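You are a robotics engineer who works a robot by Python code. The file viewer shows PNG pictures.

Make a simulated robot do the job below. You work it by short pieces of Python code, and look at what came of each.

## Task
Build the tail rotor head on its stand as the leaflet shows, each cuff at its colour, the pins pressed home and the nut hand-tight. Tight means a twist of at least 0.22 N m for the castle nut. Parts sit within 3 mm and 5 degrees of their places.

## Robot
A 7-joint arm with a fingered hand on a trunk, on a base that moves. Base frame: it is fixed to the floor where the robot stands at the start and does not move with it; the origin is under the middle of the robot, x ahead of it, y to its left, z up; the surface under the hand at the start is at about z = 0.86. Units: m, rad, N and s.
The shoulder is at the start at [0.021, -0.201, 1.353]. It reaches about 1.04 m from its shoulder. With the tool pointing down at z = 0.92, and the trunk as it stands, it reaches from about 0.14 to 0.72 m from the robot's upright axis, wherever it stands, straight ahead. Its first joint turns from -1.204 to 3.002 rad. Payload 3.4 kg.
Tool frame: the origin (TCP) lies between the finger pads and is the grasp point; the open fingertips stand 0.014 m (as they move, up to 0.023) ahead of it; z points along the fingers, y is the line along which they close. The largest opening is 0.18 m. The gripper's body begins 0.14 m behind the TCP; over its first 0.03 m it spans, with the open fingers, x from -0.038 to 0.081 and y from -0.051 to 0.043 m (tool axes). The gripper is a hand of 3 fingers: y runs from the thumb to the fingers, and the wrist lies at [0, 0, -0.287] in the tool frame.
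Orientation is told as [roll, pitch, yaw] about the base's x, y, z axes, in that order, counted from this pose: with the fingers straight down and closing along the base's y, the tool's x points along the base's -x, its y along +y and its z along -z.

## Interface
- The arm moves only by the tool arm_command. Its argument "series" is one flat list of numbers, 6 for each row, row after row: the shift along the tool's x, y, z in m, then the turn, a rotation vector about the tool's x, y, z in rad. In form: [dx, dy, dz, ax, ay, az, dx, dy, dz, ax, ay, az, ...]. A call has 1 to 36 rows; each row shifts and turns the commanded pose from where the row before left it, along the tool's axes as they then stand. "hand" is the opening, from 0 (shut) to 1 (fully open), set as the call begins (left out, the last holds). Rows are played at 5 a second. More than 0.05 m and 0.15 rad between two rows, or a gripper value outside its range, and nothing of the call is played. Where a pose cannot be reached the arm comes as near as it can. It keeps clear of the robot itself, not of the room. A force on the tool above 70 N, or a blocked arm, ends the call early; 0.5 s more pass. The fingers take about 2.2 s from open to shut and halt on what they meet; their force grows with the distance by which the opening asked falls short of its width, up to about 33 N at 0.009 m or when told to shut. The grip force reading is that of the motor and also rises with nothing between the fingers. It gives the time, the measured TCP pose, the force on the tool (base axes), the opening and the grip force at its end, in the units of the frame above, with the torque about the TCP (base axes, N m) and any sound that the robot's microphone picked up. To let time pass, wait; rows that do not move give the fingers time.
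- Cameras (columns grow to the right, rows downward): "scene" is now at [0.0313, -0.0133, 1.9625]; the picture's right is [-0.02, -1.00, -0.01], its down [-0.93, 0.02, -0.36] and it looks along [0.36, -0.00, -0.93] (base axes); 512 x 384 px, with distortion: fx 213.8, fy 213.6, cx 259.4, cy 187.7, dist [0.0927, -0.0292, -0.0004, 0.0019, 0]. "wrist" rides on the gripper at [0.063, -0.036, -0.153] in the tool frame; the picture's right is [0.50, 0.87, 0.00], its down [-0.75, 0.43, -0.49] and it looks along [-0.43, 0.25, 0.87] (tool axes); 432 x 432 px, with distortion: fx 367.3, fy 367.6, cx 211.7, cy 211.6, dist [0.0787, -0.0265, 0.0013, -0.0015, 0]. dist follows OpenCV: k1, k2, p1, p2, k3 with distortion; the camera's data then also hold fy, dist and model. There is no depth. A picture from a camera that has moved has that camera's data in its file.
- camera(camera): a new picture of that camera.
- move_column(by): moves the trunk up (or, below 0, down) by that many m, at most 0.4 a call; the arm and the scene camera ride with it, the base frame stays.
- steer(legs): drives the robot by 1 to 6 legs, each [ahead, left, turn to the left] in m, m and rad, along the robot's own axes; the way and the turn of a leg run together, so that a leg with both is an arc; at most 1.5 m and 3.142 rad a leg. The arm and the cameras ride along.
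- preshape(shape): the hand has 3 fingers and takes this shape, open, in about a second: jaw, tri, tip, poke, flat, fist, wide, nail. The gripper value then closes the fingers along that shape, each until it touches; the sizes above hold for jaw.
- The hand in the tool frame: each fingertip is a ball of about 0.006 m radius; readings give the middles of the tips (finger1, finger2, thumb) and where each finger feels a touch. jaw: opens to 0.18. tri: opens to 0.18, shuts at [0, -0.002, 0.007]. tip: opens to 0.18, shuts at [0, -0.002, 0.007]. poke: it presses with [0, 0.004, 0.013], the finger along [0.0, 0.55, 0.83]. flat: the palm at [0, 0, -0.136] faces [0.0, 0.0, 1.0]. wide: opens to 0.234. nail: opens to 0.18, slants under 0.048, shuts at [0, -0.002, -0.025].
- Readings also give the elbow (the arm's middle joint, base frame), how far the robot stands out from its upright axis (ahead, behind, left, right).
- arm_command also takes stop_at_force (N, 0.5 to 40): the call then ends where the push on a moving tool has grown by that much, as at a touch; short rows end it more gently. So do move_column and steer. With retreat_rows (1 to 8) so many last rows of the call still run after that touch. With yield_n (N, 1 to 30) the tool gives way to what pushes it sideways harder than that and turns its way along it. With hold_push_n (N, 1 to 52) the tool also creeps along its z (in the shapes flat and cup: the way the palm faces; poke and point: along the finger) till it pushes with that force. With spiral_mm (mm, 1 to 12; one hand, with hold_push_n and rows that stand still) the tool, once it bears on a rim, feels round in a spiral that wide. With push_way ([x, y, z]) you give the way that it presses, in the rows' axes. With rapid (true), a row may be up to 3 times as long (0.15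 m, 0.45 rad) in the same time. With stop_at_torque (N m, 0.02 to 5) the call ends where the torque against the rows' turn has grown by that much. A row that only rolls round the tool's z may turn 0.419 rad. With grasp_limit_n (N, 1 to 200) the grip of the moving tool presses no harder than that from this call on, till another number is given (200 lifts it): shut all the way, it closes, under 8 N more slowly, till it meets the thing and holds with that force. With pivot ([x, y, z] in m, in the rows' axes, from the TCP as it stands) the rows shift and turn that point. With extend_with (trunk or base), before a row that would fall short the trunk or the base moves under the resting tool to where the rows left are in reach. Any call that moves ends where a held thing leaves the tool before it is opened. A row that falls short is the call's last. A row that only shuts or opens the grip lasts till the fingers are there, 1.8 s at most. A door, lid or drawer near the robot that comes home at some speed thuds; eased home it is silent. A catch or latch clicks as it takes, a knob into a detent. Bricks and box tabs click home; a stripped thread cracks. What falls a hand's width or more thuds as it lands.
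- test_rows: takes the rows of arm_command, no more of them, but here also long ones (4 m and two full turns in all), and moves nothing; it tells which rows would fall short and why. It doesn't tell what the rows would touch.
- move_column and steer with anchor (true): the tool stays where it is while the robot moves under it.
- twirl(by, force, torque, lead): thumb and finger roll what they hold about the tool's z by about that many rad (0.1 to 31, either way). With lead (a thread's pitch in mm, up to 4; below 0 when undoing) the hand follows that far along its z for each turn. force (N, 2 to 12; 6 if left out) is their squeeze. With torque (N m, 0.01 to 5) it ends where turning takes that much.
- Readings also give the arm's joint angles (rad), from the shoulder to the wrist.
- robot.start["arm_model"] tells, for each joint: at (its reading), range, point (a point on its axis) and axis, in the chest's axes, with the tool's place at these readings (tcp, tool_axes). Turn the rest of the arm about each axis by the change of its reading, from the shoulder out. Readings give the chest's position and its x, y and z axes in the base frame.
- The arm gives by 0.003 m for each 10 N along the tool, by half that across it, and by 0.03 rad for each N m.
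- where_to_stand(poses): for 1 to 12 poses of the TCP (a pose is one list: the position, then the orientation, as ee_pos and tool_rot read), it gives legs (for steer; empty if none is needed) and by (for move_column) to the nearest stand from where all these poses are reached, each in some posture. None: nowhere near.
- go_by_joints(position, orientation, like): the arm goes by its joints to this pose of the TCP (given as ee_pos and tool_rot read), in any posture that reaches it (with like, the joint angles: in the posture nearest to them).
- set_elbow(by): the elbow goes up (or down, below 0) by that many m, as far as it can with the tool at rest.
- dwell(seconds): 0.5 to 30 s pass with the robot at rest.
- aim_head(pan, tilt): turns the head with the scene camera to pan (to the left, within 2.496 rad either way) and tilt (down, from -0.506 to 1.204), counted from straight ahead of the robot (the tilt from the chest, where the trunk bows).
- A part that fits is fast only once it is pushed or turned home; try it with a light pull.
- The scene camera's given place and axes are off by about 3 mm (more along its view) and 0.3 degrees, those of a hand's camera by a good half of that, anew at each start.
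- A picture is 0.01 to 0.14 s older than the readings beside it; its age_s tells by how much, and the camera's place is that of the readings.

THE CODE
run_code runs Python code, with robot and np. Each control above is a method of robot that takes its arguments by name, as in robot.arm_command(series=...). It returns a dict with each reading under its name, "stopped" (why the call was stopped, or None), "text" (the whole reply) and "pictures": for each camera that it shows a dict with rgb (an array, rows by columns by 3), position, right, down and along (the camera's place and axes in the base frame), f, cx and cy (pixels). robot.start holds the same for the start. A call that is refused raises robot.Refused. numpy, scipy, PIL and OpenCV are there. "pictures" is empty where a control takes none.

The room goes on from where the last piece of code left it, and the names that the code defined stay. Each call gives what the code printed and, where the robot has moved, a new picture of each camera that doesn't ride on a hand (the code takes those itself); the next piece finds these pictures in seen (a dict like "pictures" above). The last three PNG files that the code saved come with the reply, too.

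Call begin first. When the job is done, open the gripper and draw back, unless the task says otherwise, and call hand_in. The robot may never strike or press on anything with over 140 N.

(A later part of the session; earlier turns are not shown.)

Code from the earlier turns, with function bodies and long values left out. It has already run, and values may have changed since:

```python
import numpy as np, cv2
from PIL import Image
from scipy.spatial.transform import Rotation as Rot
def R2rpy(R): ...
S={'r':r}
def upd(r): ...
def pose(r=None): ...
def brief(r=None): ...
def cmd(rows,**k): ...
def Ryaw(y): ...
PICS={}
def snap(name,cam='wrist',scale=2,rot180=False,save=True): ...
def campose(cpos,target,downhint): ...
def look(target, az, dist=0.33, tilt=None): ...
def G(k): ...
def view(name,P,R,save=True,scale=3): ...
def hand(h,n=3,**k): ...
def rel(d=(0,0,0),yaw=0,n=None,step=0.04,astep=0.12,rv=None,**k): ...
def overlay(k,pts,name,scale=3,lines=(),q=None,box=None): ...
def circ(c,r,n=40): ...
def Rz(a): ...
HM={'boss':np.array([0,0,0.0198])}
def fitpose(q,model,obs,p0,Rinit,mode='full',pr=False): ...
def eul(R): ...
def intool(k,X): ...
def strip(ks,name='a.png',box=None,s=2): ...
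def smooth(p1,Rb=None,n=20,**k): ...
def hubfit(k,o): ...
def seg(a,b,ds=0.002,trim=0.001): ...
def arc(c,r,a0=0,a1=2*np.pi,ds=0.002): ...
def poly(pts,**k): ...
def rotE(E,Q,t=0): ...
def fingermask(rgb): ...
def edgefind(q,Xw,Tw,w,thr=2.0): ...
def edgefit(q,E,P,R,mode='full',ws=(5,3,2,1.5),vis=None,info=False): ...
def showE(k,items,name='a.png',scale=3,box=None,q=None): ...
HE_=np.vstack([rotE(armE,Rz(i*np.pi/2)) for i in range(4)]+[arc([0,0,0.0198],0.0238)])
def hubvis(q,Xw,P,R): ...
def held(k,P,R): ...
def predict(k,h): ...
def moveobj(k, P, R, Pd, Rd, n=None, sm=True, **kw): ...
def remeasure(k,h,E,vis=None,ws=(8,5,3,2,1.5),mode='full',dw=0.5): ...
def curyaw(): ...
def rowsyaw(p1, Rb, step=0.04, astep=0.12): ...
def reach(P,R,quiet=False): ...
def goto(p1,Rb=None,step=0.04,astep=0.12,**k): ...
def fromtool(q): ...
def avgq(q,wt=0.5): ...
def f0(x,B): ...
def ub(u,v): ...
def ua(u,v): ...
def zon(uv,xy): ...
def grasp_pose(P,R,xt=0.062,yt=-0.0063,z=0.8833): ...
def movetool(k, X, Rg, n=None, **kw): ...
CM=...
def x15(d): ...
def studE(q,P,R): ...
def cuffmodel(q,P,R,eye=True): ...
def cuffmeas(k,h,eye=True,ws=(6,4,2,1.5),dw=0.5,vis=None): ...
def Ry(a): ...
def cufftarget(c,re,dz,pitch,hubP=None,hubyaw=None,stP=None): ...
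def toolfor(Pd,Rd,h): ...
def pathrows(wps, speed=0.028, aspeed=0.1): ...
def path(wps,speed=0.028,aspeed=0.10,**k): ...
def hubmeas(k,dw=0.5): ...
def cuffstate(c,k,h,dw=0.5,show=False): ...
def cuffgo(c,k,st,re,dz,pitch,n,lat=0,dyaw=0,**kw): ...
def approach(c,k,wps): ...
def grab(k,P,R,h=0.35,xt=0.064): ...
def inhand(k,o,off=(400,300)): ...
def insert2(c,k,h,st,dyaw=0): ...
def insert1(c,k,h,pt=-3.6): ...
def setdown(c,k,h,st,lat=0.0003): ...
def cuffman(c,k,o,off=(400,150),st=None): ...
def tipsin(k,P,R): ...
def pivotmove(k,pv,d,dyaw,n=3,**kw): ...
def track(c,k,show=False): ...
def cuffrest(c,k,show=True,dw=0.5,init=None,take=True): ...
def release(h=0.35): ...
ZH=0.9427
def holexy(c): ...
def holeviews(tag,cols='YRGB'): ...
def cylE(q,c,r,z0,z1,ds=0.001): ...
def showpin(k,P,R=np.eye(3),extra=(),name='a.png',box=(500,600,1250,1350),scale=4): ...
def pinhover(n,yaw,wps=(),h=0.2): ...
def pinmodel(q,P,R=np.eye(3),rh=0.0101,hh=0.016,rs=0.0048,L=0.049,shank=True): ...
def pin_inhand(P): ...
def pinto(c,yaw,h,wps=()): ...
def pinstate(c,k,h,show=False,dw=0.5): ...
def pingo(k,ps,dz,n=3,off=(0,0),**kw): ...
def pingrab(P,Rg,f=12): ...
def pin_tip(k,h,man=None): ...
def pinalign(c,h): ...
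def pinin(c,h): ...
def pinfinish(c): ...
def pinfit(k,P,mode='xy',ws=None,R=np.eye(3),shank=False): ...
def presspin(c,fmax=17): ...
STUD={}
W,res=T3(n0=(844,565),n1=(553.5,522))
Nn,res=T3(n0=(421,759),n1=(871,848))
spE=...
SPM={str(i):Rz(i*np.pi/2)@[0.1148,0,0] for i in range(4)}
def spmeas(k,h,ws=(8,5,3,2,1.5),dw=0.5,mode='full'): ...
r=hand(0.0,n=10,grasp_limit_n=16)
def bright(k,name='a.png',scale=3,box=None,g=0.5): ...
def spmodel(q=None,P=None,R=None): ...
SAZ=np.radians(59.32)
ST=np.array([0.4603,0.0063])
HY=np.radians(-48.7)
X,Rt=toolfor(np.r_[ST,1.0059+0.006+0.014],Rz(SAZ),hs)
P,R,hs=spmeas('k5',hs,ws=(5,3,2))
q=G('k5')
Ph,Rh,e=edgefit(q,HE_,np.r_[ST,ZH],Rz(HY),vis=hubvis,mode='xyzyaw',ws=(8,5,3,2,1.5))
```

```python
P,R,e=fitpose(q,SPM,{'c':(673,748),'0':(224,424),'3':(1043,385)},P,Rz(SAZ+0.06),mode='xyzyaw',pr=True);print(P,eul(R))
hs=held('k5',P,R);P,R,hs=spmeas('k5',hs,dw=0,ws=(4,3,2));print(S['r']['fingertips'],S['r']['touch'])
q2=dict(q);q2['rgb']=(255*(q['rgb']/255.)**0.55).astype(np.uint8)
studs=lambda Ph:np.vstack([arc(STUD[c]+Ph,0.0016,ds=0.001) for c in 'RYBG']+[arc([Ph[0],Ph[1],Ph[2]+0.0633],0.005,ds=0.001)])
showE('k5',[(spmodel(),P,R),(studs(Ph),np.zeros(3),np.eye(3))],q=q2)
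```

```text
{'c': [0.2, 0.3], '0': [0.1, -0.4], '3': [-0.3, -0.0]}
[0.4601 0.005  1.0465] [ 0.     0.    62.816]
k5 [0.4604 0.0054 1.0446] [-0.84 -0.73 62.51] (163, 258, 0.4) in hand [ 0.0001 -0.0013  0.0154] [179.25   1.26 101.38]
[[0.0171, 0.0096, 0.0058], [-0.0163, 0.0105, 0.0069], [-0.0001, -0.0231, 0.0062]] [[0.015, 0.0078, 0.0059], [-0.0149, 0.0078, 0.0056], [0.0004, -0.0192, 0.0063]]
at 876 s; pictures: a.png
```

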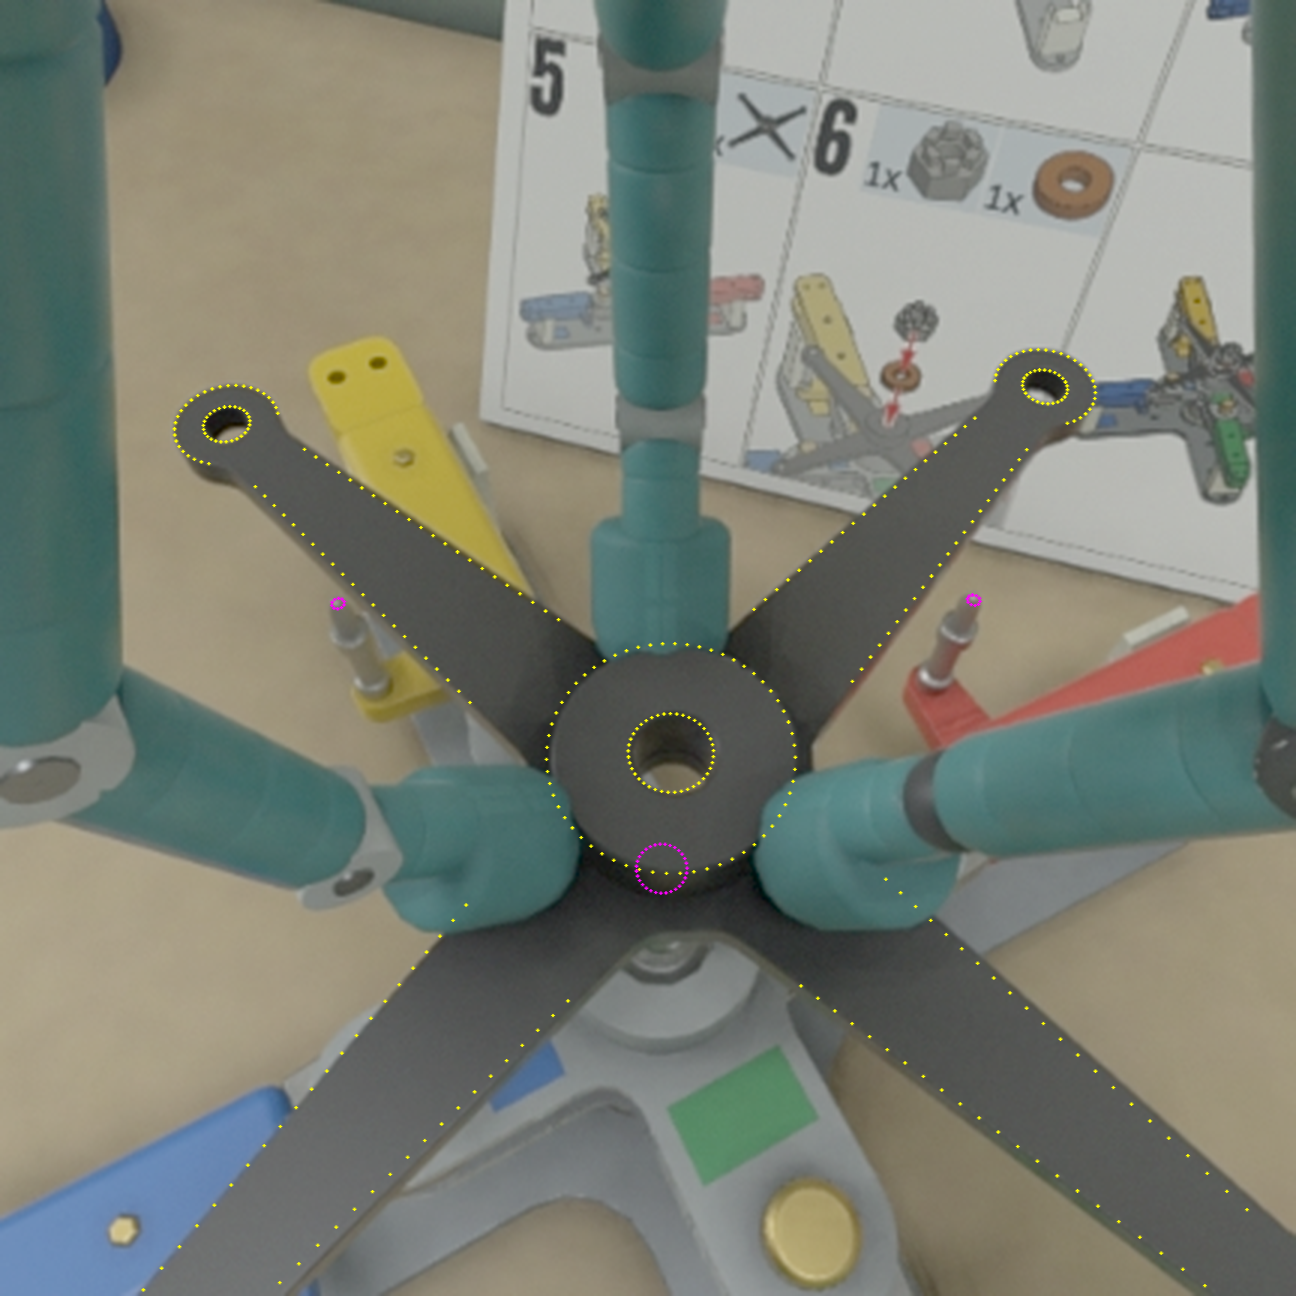

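```python
def spstate(k,h,show=True):
    upd(robot.dwell(seconds=0.5));snap(k,save=False);q=G(k);P0,R0_=predict(k,h);res=[]
    for dy in (-3,-1.5,0,1.5,3):
        for dx in [(0,0),(0.0015,0),(-0.0015,0),(0,0.0015),(0,-0.0015)]:
            P,R,e=edgefit(q,spmodel(),P0+[dx[0],dx[1],0],Rz(np.radians(dy))@R0_,ws=(4,2.5,1.5),mode='xyyaw');res.append((e[0]+e[1],P,R))
    _,P,R=max(res,key=lambda t:t[0]);P,R,e=edgefit(q,spmodel(),P,R,ws=(2,1.5));h=held(k,P,R)
    def vis(q,Xw,Ph,Rh):
        ok=hubvis(q,Xw,Ph,Rh);o=R.T@(np.array(q['position'])-P);X=(Xw-P)@R
        for z in(0.0145,0,-0.006):
            t=(z-X[:,2])/(o[2]-X[:,2]);Y=X+t[:,None]*(o-X);a_=np.sort(abs(Y[:,:2]),1)
            ok&=~((np.hypot(Y[:,0],Y[:,1])<0.027)|((a_[:,0]<0.0155-0.08*a_[:,1])&(z<0.01)))
        return ok
    Ph,Rh,e2=edgefit(q,HE_,np.r_[ST,ZH],Rz(HY),vis=vis,mode='xyzyaw',ws=(8,5,3,2,1.5))
    print(k,'spider-hub mm',np.round((P-Ph)*1000,1),'ang',np.round(eul(R)-[0,0,np.degrees(SAZ)+eul(Rh)[2]+48.72],2),e,'hub',Ph,round(eul(Rh)[2],2),e2,'in hand',h[0],'F',S['r']['mean force'])
    if show:
        q2=dict(q);q2['rgb']=(255*(q['rgb']/255.)**0.55).astype(np.uint8);showE(k,[(spmodel(),P,R),(studs(Ph),np.zeros(3),np.eye(3))],q=q2,box=(100,300,1200,1200))
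    return P,R,h,Ph,Rh
Rd=Rz(SAZ)@Rot.from_euler('xyz',[-0.4,-0.35,0],degrees=True).as_matrix()
moveobj('k5',P,R,Ph+[0,0,0.0633+0.006+0.005],Rd,n=8)
P,R,hs,Ph,Rh=spstate('k6',hs)
```

```text
k6 spider-hub mm [-0.9 -0.5 73.4] ang [ 0.04 -0.12  0.46] (164, 268, 0.4) hub [0.4575 0.005  0.9425] -48.68 (66, 69, 0.09) in hand [ 0.0003 -0.0015  0.0155] F [-0.1, 0.35, -2.46]
at 878 s; pictures: scene, a.png
```

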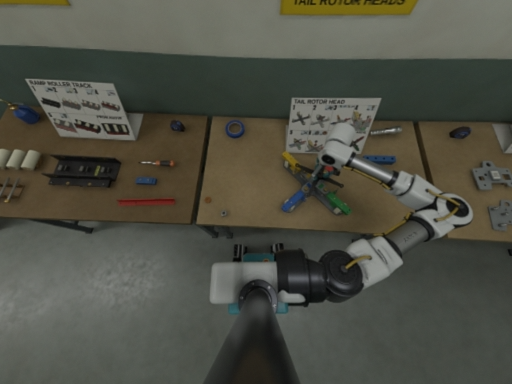

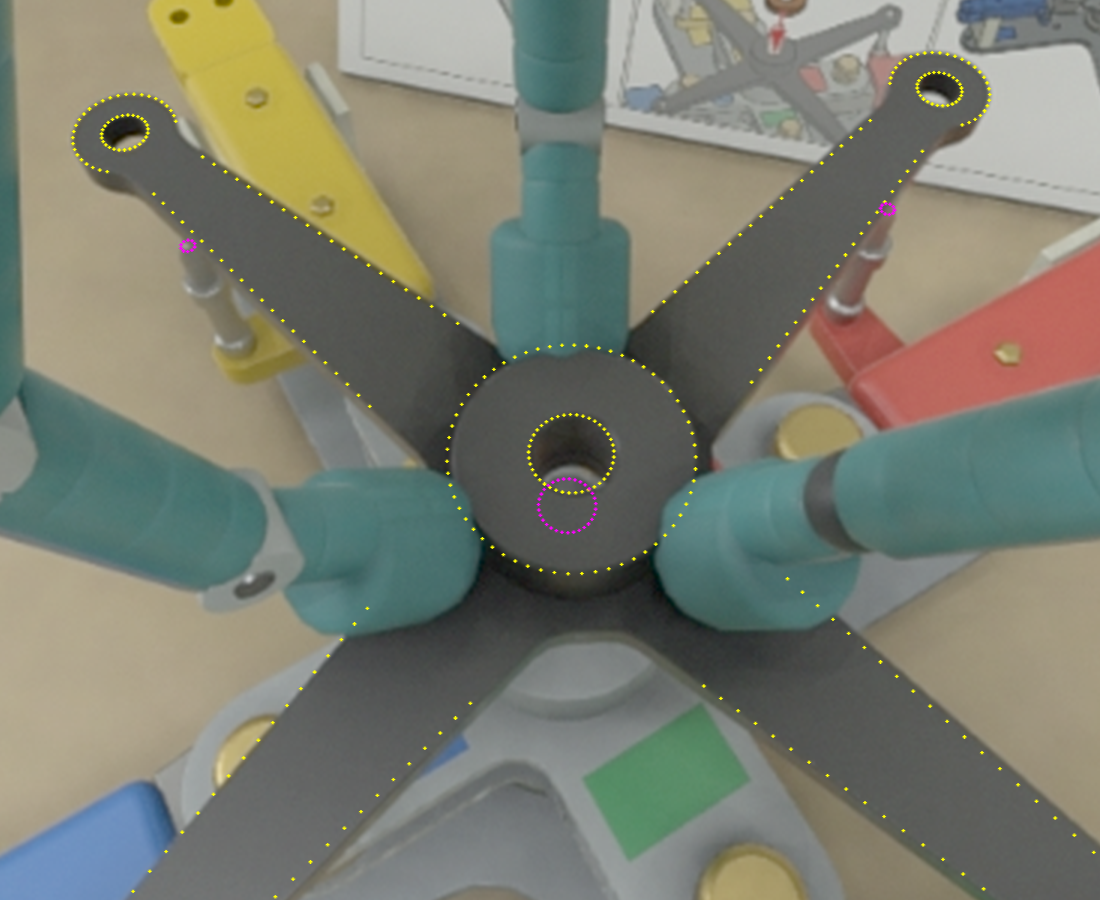

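```python
rel([0.0008,0.0003,-0.001],yaw=np.radians(-0.4),n=2)
r=rel([0,0,-0.018],n=10,stop_at_force=3);brief()
P,R,hs,Ph,Rh=spstate('k7',hs)
```

```text
t 881.9 pos [0.46, 0.0074, 1.0122] rot [-0.006, 0.007, -0.346] F [2.0, 2.6, -2.5] T [0.05, -0.05, 0.03] w 0.0351 gf 15.7 stop None
k7 spider-hub mm [-3.2  2.4 65.1] ang [0.05 0.09 4.29] (162, 273, 0.44) hub [0.4616 0.0038 0.9312] -52.3 (29, 52, 0.5) in hand [ 0.0002 -0.001   0.0155] F [1.8, 1.99, -2.11]
at 882 s; pictures: scene, a.png
```

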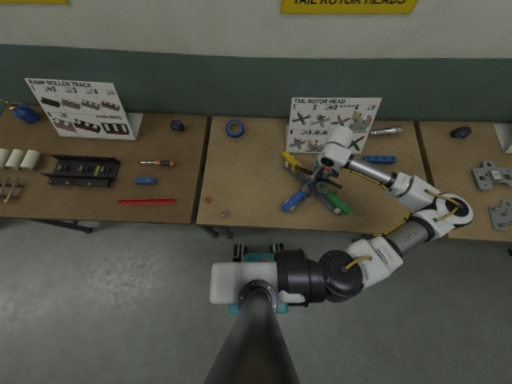

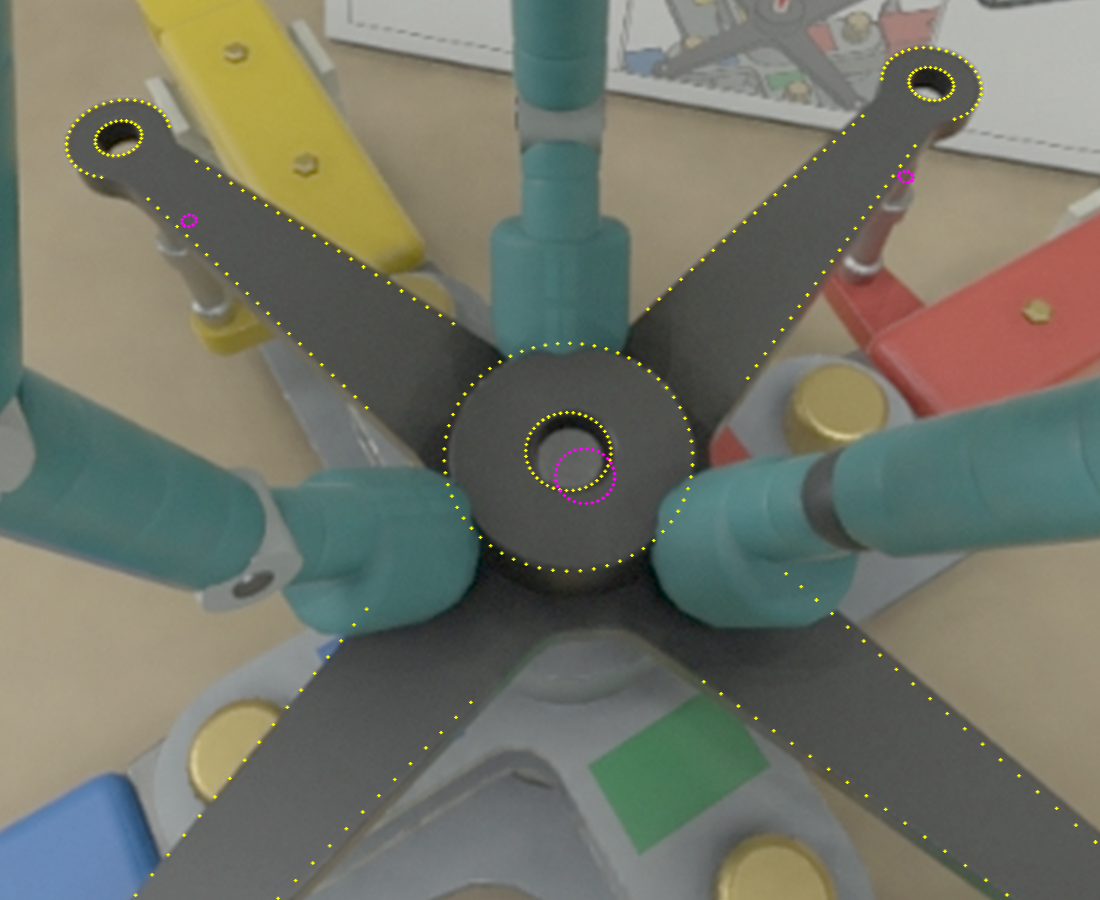

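```python
q=G('s9');Ph9,Rh9,e=edgefit(q,HE_,np.r_[ST,ZH],Rz(HY),vis=hubvis,mode='xyzyaw')
AM={}
for c,az_ in dict(Y=40.83,R=-49.2,G=-139.12,B=130.58).items():
    e0=Rh9@HM[c]+[0,0,-0.0082]
    for n in ('b1','b2','tip'): AM[c+n]=e0+Rz(np.radians(az_))@CM[n]
    for n in ('il','ir','ol','or'): AM[c+n]=Rh9@HM[c+n]
def reg(k,o,off=(100,300)):
    Pa,Ra,e=fitpose(G(k),AM,{n:(u+off[0],v+off[1]) for n,(u,v) in o.items()},np.r_[ST,ZH],np.eye(3),mode='xyzyaw',pr=True);return Pa,Ra
Pa,Ra=reg('k7',dict(Yb1=(305,163),Yb2=(235,52),Rb1=(1037,311),Gir=(591,765),Gor=(640,854),Gol=(768,765)))
print(Pa,eul(Ra),'spider rel',Ra.T@(P-Pa),eul(Ra.T@R))
dy=SAZ-np.radians(eul(Ra.T@R)[2])
rel([0.0007,0.0008,-0.001],yaw=dy,n=2)
r=rel([0,0,-0.0105],n=6,stop_at_force=3);brief()
P,R,hs,Ph,Rh=spstate('k8',hs,show=False)
q2=dict(G('k8'));q2['rgb']=(255*(q2['rgb']/255.)**0.55).astype(np.uint8);showE('k8',[(spmodel(),P,R)],q=q2,box=(100,300,1200,1200))
```

```text
{'Yb1': [-0.1, -0.3], 'Yb2': [-0.3, 0.1], 'Rb1': [0.2, 0.2], 'Gir': [1.0, 0.1], 'Gor': [0.0, -0.1], 'Gol': [-0.9, 0.0]}
[0.4587 0.0059 0.9424] [0.     0.     0.0591] spider rel [-0.0003  0.0003  0.0539] [ 0.0473  0.0911 59.9736]
t 884.9 pos [0.4597, 0.0074, 1.0001] rot [-0.011, 0.005, -0.355] F [-0.2, 0.1, -2.9] T [-0.02, -0.01, 0.02] w 0.0354 gf 16.1 stop None
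k8 spider-hub mm [ 0.  -0.  41.2] ang [0.08 0.83 0.85] (146, 266, 0.49) hub [0.4597 0.0066 0.9434] -48.47 (52, 60, 0.07) in hand [ 0.0003 -0.0014  0.0154] F [0.07, 0.27, -2.48]
at 885 s; pictures: scene, a.png
```

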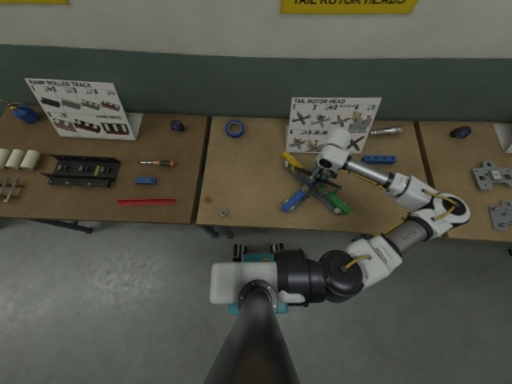

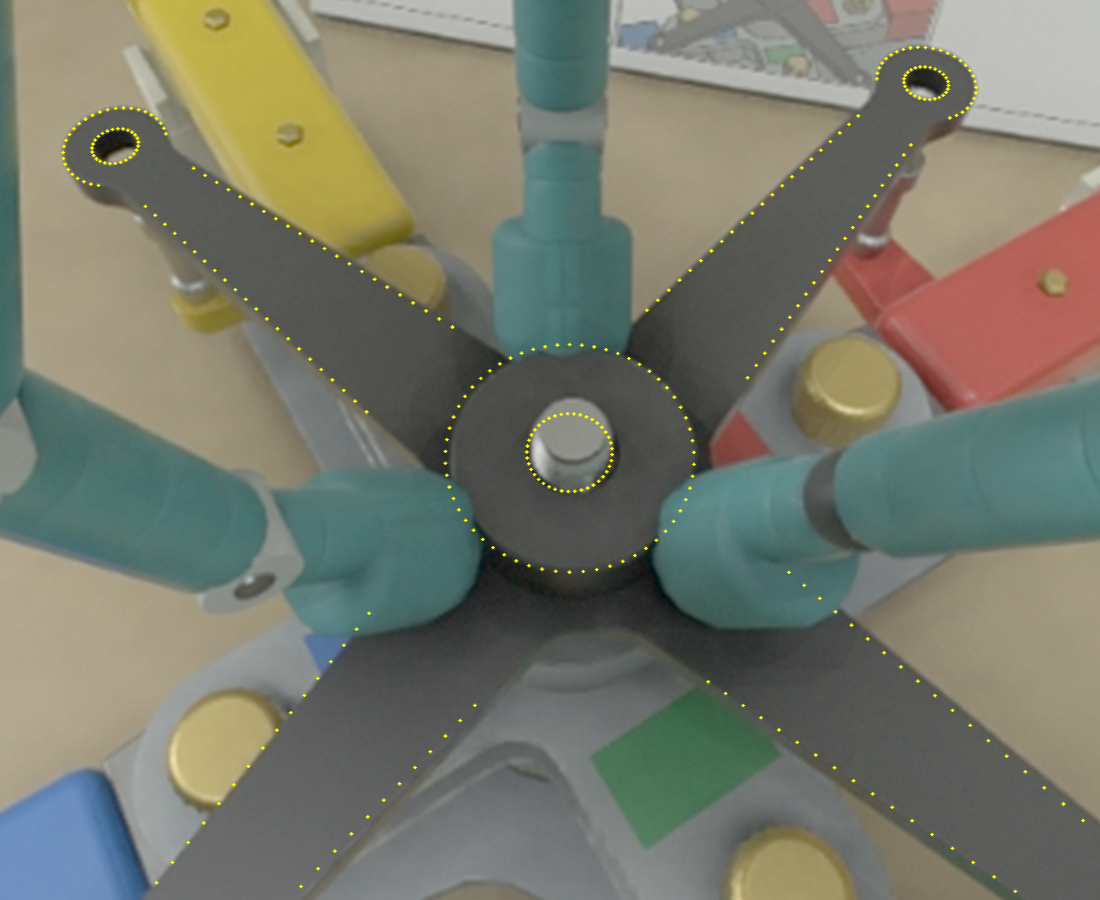

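```python
Pa,Ra=reg('k8',dict(Yb1=(289,134),Yb2=(216,18),Rb1=(1054,283),Gir=(592,758),Gor=(646,848),Gol=(779,754)))
print(Pa,eul(Ra),'spider rel',Ra.T@(P-Pa),eul(Ra.T@R))
dy=SAZ-np.radians(eul(Ra.T@R)[2])-0.002;print(dy)
rel([0,0,-0.0005],yaw=dy,n=2)
r=rel([0,0,-0.017],n=10,stop_at_force=4);brief()
P,R,hs,Ph,Rh=spstate('k9',hs,show=False);print(P-Pa)
q2=dict(G('k9'));q2['rgb']=(255*(q2['rgb']/255.)**0.55).astype(np.uint8);showE('k9',[],q=q2,box=(100,300,1200,1200))
```

```text
{'Yb1': [-0.2, 0.1], 'Yb2': [-0.2, -0.2], 'Rb1': [0.5, 0.3], 'Gir': [0.7, 0.6], 'Gor': [0.2, -0.6], 'Gol': [-1.0, -0.3]}
[0.4599 0.0064 0.9428] [0.     0.     0.2106] spider rel [-0.0001  0.0001  0.0418] [ 0.0753  0.8273 60.2086]
-0.01750879869457278
t 888.5 pos [0.4602, 0.0069, 0.9862] rot [-0.009, 0.007, -0.374] F [1.9, 0.2, -0.5] T [0.06, -0.01, 0.0] w 0.035 gf 16.1 stop None
k9 spider-hub mm [-1.5  0.9 37.3] ang [0.65 0.72 0.52] (153, 253, 0.38) hub [0.4605 0.0052 0.9334] -49.05 (41, 68, 0.38) in hand [-0.0003 -0.0016  0.014 ] F [2.29, 0.32, 0.03]
[-0.0009 -0.0003  0.0279]
at 889 s; pictures: scene, a.png
```

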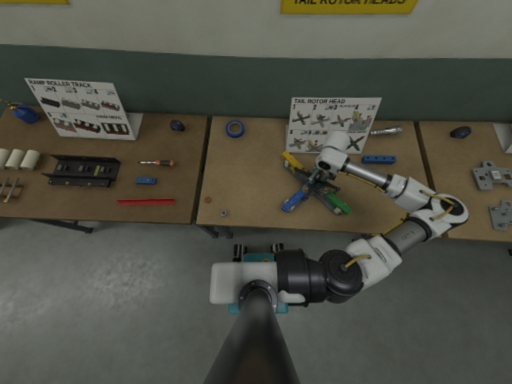

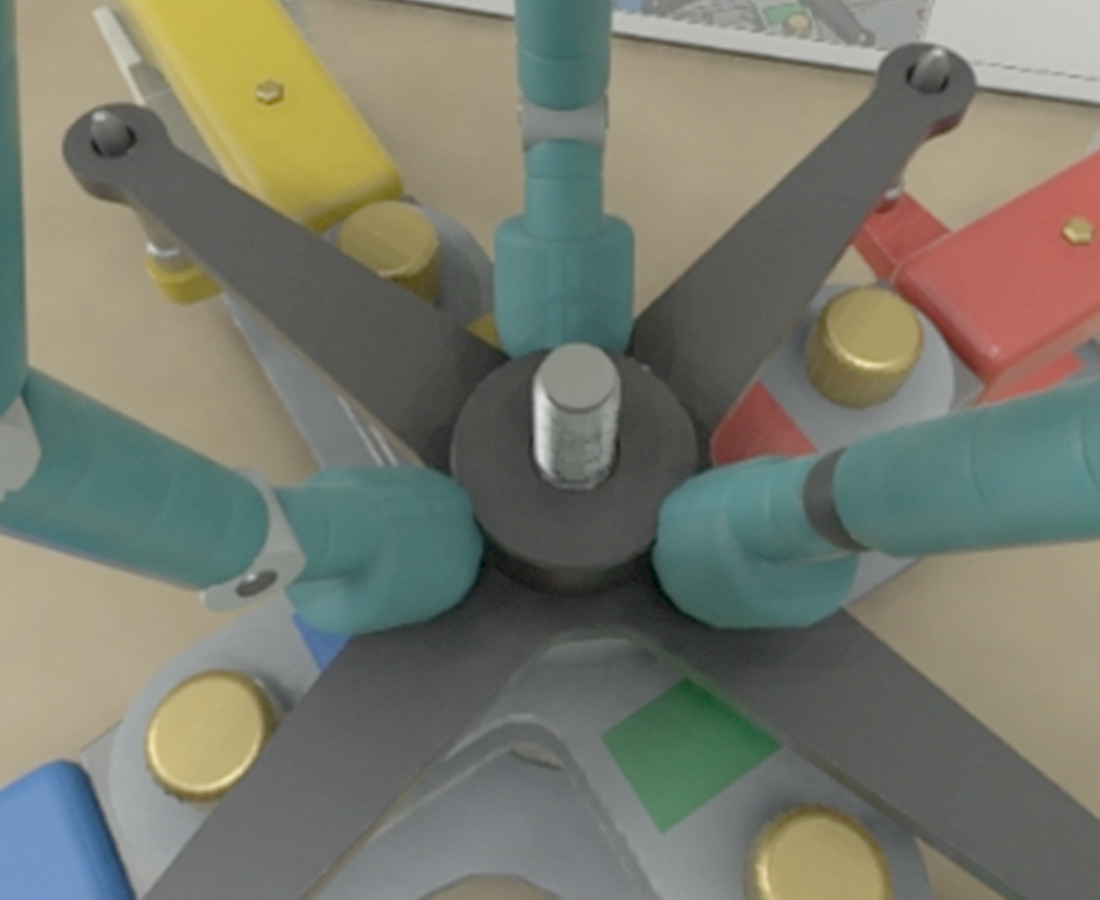

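```python
r=rel([0.0007,0,-0.002],n=3);r=upd(robot.dwell(seconds=0.5));brief();print(r['mean force'])
hand(0.33,n=4);rel([0,0,0.09],n=5,stop_at_force=4);hand(1.0)
az=np.radians(86);el=np.radians(22);Ct=np.r_[ST+[0,-0.01],0.965]
P,R=campose(Ct-0.36*np.array([np.cos(az)*np.cos(el),np.sin(az)*np.cos(el),-np.sin(el)]),Ct,[0,0,1]);print(P)
if path([(P+[0,0,0.06],R),(P,R)]):
    upd(robot.dwell(seconds=0.5));snap('s10',save=False)
    Image.fromarray(PICS['s10']['rgb']).rotate(180).crop((66,130,366,300)).resize((1800,1020),Image.LANCZOS).save('a.png')
```

```text
t 890.3 pos [0.4592, 0.0067, 0.9843] rot [-0.011, 0.008, -0.374] F [-0.8, 0.8, 4.9] T [0.0, 0.02, -0.03] w 0.0356 gf 15.8 stop None
[-0.76, -0.11, 5.11]
[ 0.4461 -0.185   1.0228]
at 905 s; pictures: scene, a.png
```

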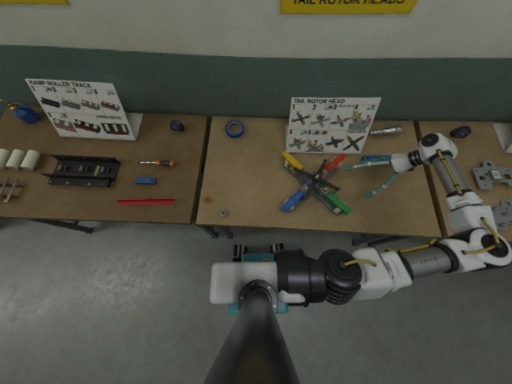

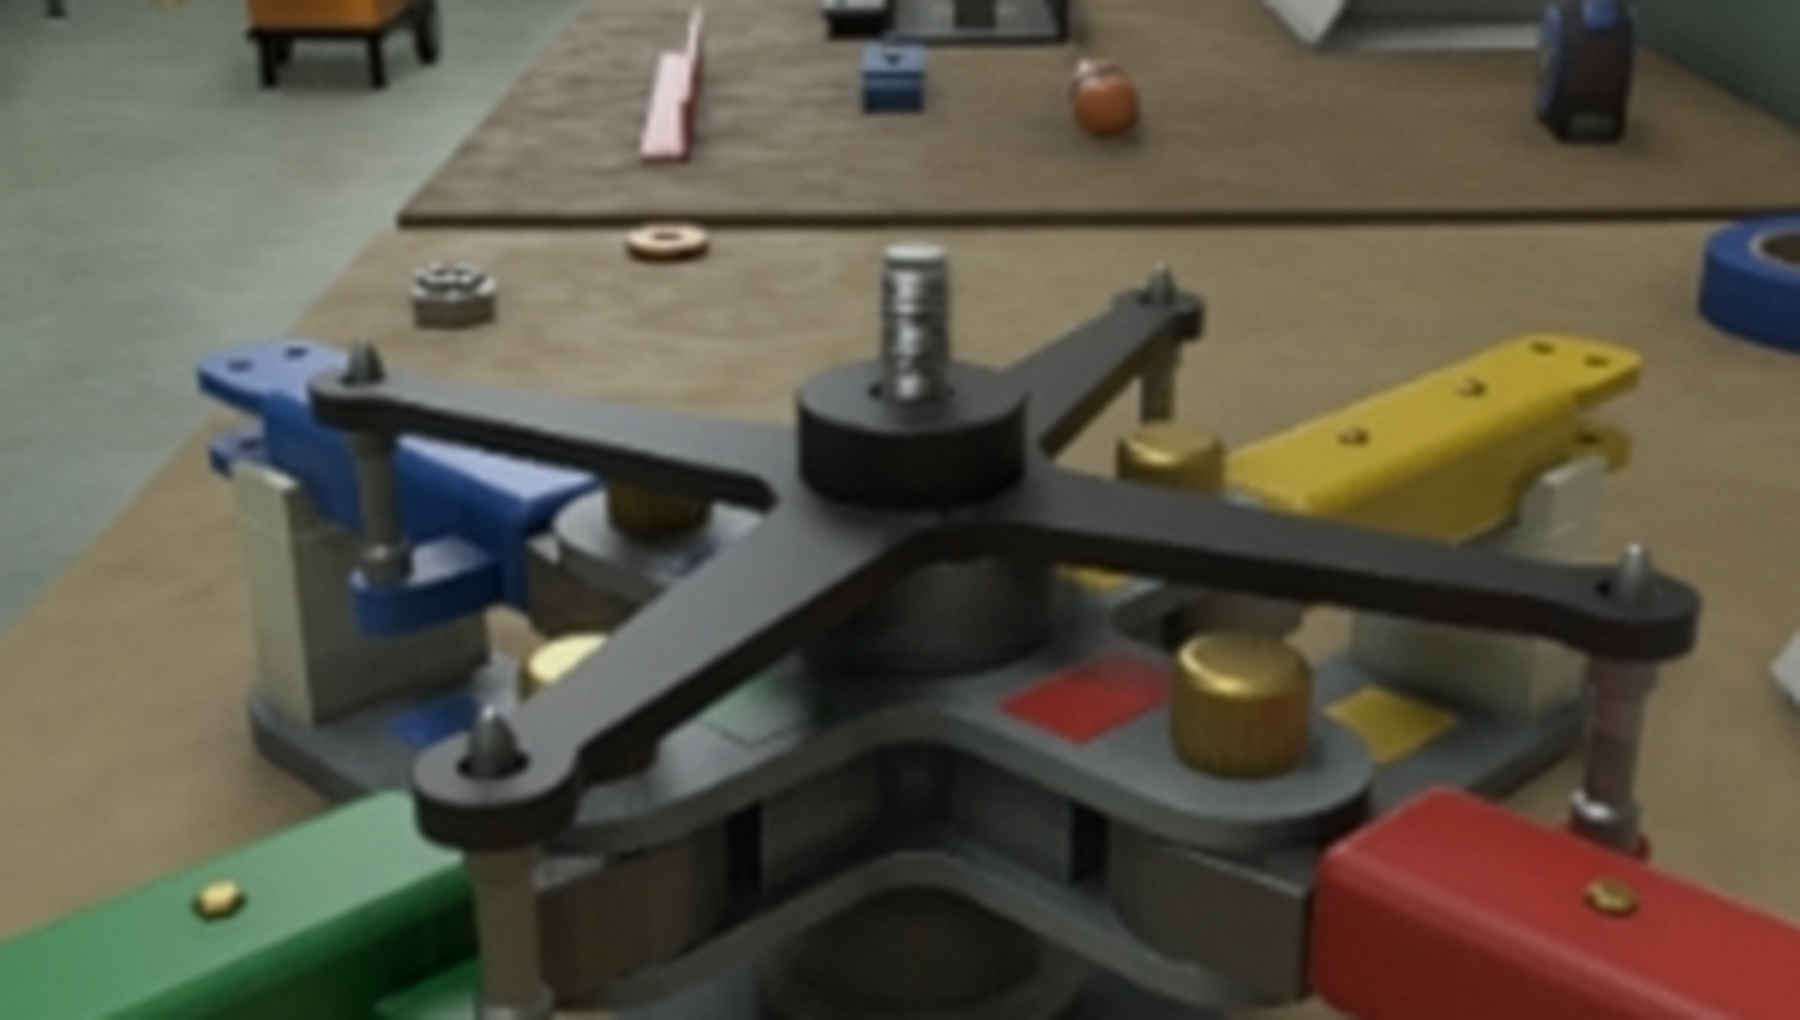

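```python
path([(pose()[0]+[0,0,0.09],pose()[1]),([0.46,0.0,1.10],Ryaw(0.2))])
path([([0.41,0.35,1.08],Ryaw(0.2)),([W[0],W[1],1.0],Ryaw(0.2))])
r=upd(robot.preshape(shape='nail'));r=hand(0.25,n=5,grasp_limit_n=5);print(r['grip_width'],r['fingertips'])
path([([W[0],W[1],0.885],Ryaw(0.2))]);upd(robot.dwell(seconds=0.5));snap('w0',save=False);brief()
waE=np.vstack([arc([0,0,0],0.0168,ds=0.001),arc([0,0,0],0.0069,ds=0.0007)])
P,R,e=edgefit(G('w0'),waE,W+[0,0,0.001],np.eye(3),mode='xyz',ws=(12,8,5,3,2,1.5));print(P,e,intool('w0',P));showE('w0',[(waE,P,R)],scale=4,box=(300,500,1400,1500))
```

```text
0.0441 [[0.0254, 0.0158, -0.024], [-0.0247, 0.0141, -0.0239], [0.0003, -0.0283, -0.0249]]
t 921.8 pos [0.395, 0.5675, 0.8858] rot [-0.002, 0.003, 0.199] F [0.4, 0.5, 0.1] T [0.0, -0.02, 0.02] w 0.0441 gf 0.0 stop None
[0.3932 0.5667 0.8703] (115, 162, 0.32) [ 0.002  -0.0006  0.0148]
at 922 s; pictures: scene, a.png
```

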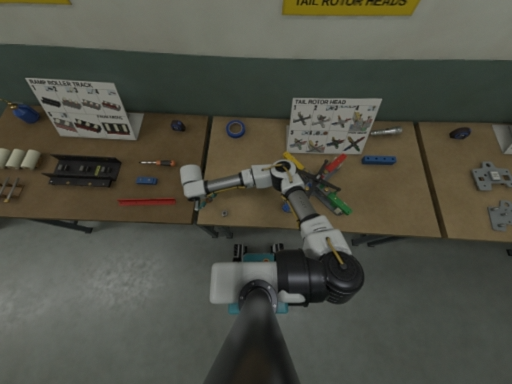

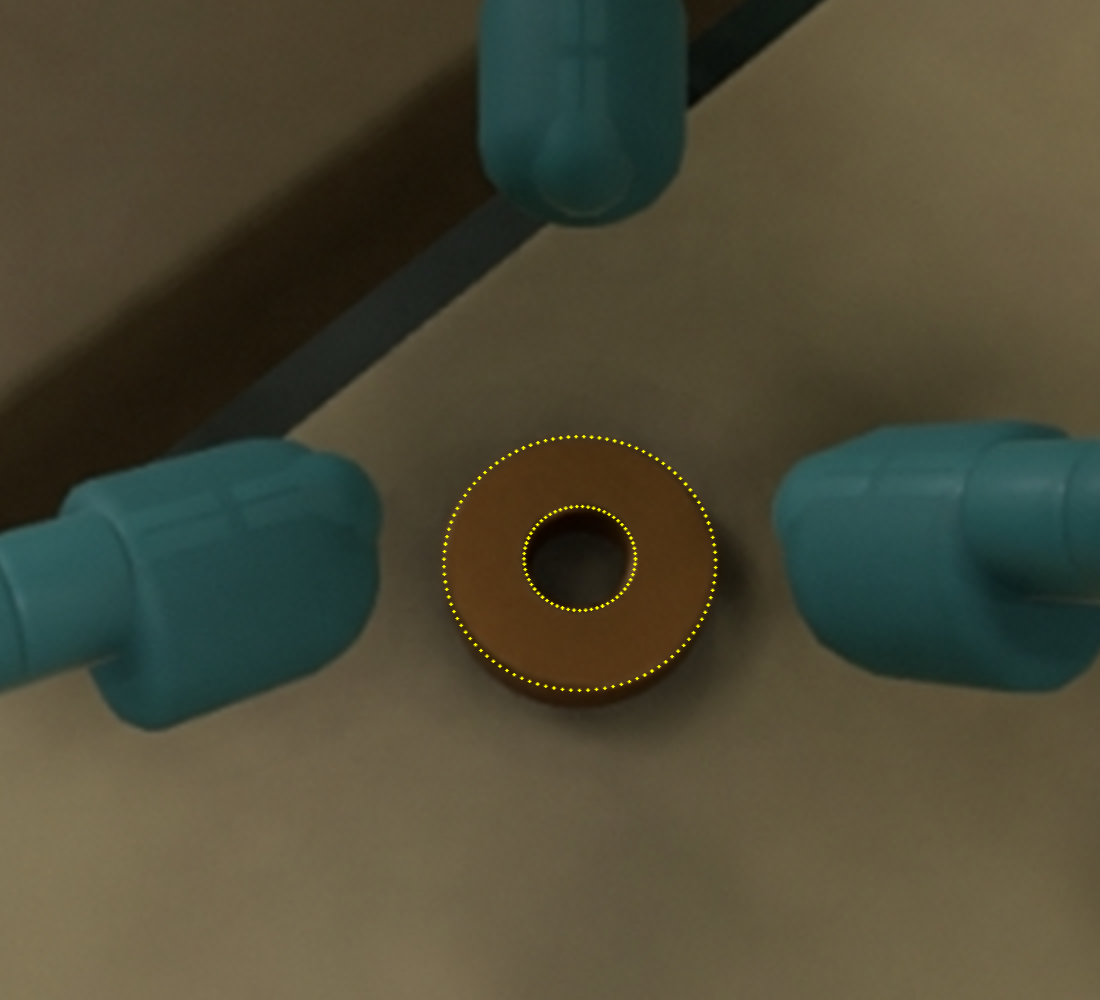

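```python
import inspect
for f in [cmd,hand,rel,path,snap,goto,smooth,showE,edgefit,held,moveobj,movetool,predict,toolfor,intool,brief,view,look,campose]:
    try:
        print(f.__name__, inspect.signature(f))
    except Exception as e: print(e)
r=robot.dwell(seconds=0.5); print(r['text'])
snap('w1',2,True,True)
```

```text
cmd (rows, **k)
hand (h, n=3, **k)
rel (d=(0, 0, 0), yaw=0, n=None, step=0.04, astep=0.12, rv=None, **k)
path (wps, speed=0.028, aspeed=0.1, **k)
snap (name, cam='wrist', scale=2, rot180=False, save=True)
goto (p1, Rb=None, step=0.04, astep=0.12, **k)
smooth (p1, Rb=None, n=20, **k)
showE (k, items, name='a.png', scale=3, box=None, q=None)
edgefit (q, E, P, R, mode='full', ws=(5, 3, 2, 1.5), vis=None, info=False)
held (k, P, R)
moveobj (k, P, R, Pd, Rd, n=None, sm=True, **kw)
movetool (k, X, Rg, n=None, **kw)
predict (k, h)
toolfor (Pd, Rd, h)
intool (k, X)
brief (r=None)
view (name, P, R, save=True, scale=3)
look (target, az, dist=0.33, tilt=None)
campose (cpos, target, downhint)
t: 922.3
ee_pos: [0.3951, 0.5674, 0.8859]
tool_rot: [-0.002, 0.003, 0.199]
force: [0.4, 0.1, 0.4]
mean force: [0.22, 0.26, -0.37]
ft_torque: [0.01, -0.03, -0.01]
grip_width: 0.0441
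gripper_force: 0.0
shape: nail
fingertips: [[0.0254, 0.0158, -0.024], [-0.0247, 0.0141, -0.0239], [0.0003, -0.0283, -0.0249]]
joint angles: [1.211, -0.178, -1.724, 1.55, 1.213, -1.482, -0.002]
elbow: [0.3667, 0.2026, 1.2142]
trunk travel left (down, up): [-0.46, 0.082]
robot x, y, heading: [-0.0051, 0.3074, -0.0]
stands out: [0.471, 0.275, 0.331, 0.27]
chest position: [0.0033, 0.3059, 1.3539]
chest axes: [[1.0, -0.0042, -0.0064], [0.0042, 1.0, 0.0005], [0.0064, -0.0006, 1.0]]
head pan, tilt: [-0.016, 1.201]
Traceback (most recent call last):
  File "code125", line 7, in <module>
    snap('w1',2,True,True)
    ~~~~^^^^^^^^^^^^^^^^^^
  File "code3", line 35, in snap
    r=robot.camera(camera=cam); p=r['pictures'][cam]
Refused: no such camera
at 922 s; pictures: scene
```

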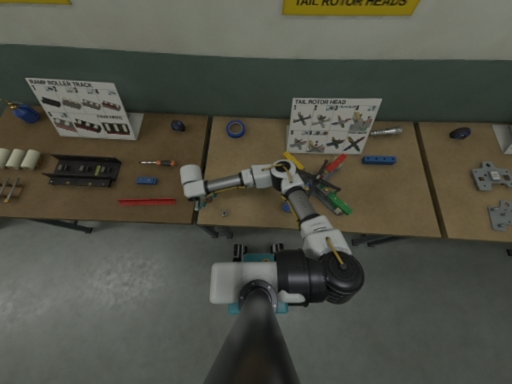

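```python
snap('w1',scale=2,rot180=True)
print(P,W,Nn)
```

```text
[0.3932 0.5667 0.8703] [0.3936 0.5677 0.8676] [0.3166 0.4787 0.872 ]
at 922 s; pictures: w1.png
```

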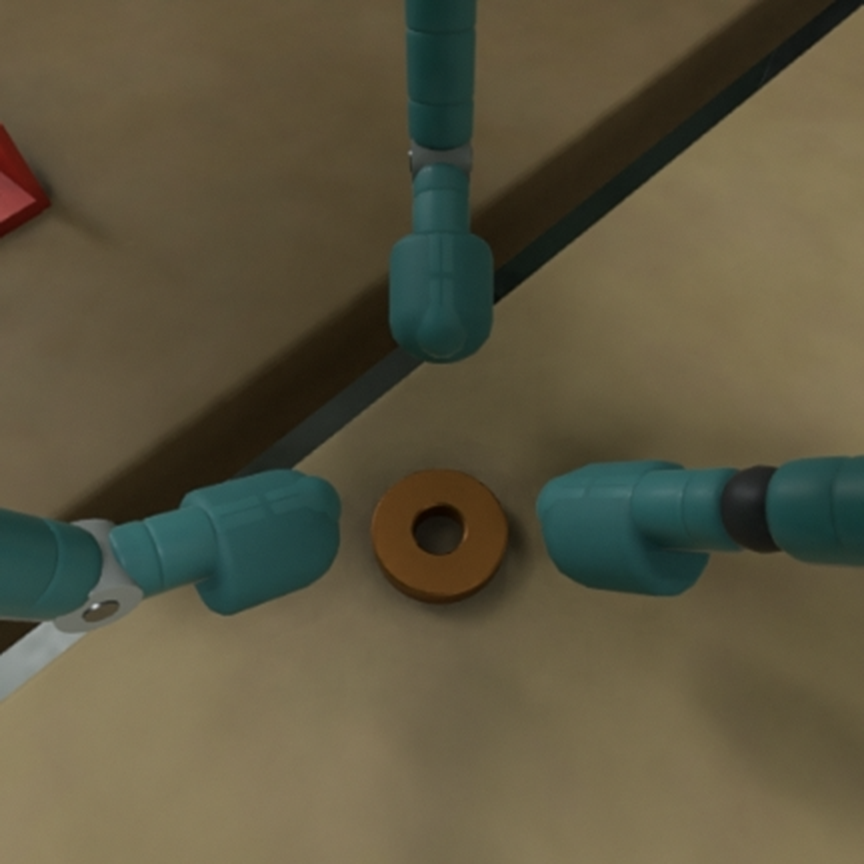

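```python
r=rel((-0.0018,-0.0007,-0.008),n=3); brief()
r=rel((0,0,-0.045),n=18,stop_at_force=3); print(r['text'])
snap('w2',scale=2,rot180=True)
```

```text
t 923.4 pos [0.3924, 0.5668, 0.8761] rot [-0.002, 0.001, 0.199] F [-0.2, 0.4, 0.2] T [-0.03, 0.0, 0.01] w 0.0441 gf 0.1 stop None
t: 927.0
ee_pos: [0.3923, 0.5665, 0.842]
tool_rot: [-0.002, 0.001, 0.199]
force: [-0.2, 0.1, 1.3]
ft_torque: [-0.06, -0.03, 0.0]
grip_width: 0.0445
gripper_force: 0.1
shape: nail
fingertips: [[0.0254, 0.0158, -0.024], [-0.0247, 0.0141, -0.0239], [0.0003, -0.0283, -0.0249]]
touch: [-, -, [-0.0007, -0.0294, -0.0172]]
joint angles: [1.159, -0.19, -1.787, 1.485, 1.171, -1.415, -0.021]
elbow: [0.3553, 0.2074, 1.1988]
joints allow a turn about the tool's z of: [3.491, -2.967]
trunk travel left (down, up): [-0.461, 0.081]
robot x, y, heading: [-0.0051, 0.3074, -0.0]
stands out: [0.469, 0.275, 0.331, 0.271]
chest position: [0.0033, 0.3051, 1.3555]
chest axes: [[1.0, -0.0041, -0.0062], [0.0041, 1.0, 0.0006], [0.0062, -0.0006, 1.0]]
head pan, tilt: [-0.016, 1.201]
stopped in row 16: the force on the tool changed by as much as was asked; the commanded pose now lies on the row's line, as far along as the tool got
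at 927 s; pictures: scene, w2.png
```

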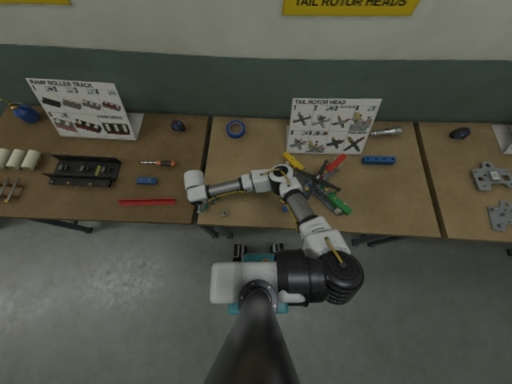

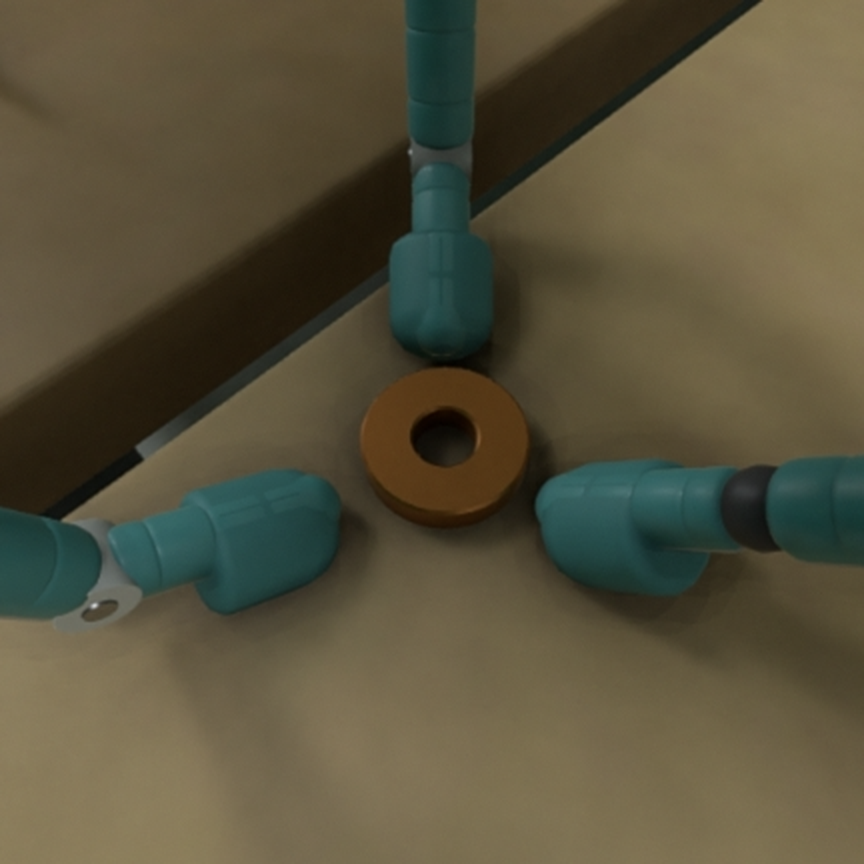

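```python
q=G('w2')
Pw,Rw=edgefit(q,waE,np.array([0.3932,0.5667,0.868]),np.eye(3),mode='xyz',ws=(8,5,3,2))[:2]
print(Pw,intool('w2',Pw))
showE('w2',[(waE,Pw,Rw)],'a.png',scale=6,box=(140,140,290,290))
```

```text
[0.3948 0.5685 0.868 ] [-0.0015  0.0003 -0.0253]
at 927 s; pictures: a.png
```

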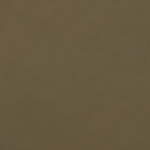

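```python
r=robot.arm_command(series=[0]*6*8,hand=0.0,grasp_limit_n=5,hold_push_n=3); upd(r); print(r['text'])
snap('w3',scale=2,rot180=True)
```

```text
t: 930.2
ee_pos: [0.3924, 0.567, 0.8418]
tool_rot: [0.0, 0.001, 0.199]
force: [-0.2, 0.3, 3.4]
mean force: [0.28, -0.12, 2.98]
ft_torque: [-0.03, 0.03, 0.04]
grip_width: 0.0303
gripper_force: 4.4
shape: nail
fingertips: [[0.017, 0.0091, -0.0255], [-0.0178, 0.0112, -0.0255], [0.0002, -0.0208, -0.0258]]
touch: [[0.0133, 0.0097, -0.0241], [-0.0137, 0.0092, -0.0256], [-0.0018, -0.0179, -0.0233]]
joint angles: [1.157, -0.19, -1.789, 1.484, 1.168, -1.412, -0.023]
elbow: [0.3574, 0.2063, 1.1968]
joints allow a turn about the tool's z of: [3.491, -2.967]
trunk travel left (down, up): [-0.461, 0.081]
robot x, y, heading: [-0.0051, 0.3074, -0.0]
stands out: [0.466, 0.275, 0.328, 0.271]
chest position: [0.0031, 0.3049, 1.3555]
chest axes: [[1.0, -0.0042, -0.0059], [0.0042, 1.0, 0.0007], [0.0059, -0.0008, 1.0]]
head pan, tilt: [-0.016, 1.201]
at 930 s; pictures: scene, w3.png
```

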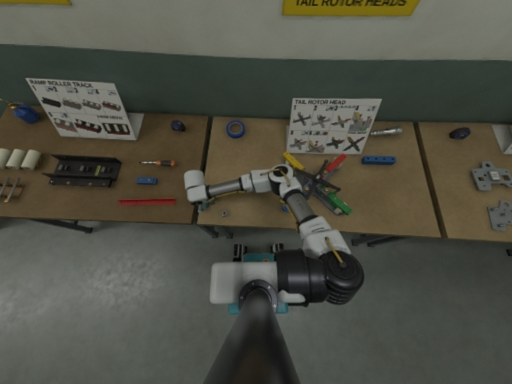

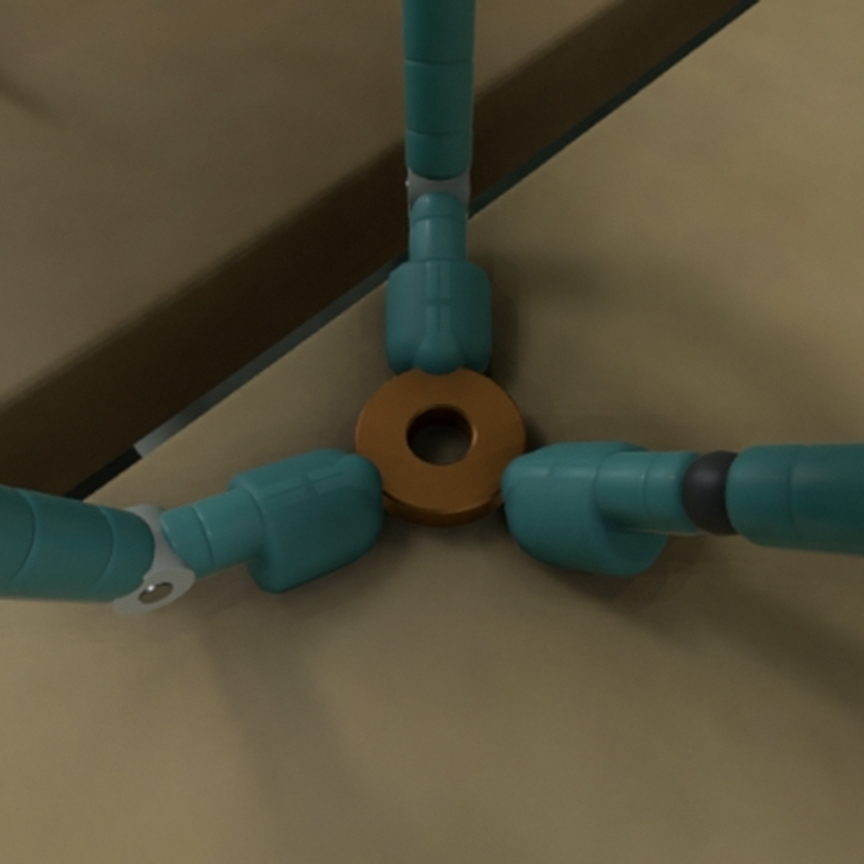

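```python
r=rel((0,0,0.005),n=4); print(r['text'])
snap('w4',scale=2,rot180=True)
q=G('w4')
Pw,Rw=edgefit(q,waE,np.array([0.3932,0.5667,0.871]),np.eye(3),mode='xyz',ws=(8,5,3,2))[:2]
print(Pw,intool('w4',Pw))
```

```text
t: 931.4
ee_pos: [0.3922, 0.5674, 0.8444]
tool_rot: [-0.002, 0.003, 0.199]
force: [-0.2, -0.5, 0.5]
ft_torque: [-0.01, -0.01, 0.03]
grip_width: 0.0297
gripper_force: 4.9
shape: nail
fingertips: [[0.017, 0.0091, -0.0255], [-0.0178, 0.0112, -0.0255], [0.0002, -0.0208, -0.0258]]
touch: [[0.0132, 0.0087, -0.0238], [-0.0143, 0.0083, -0.0244], [-0.0014, -0.0171, -0.0263]]
joint angles: [1.161, -0.187, -1.785, 1.492, 1.171, -1.419, -0.021]
elbow: [0.3588, 0.2073, 1.1985]
joints allow a turn about the tool's z of: [3.491, -2.967]
trunk travel left (down, up): [-0.461, 0.081]
robot x, y, heading: [-0.0051, 0.3074, -0.0]
stands out: [0.466, 0.275, 0.328, 0.27]
chest position: [0.0035, 0.3052, 1.3555]
chest axes: [[1.0, -0.0042, -0.0062], [0.0042, 1.0, 0.0005], [0.0062, -0.0005, 1.0]]
head pan, tilt: [-0.016, 1.201]
[0.3939 0.5679 0.869 ] [-0.0014  0.0012 -0.0251]
at 931 s; pictures: scene, w4.png
```

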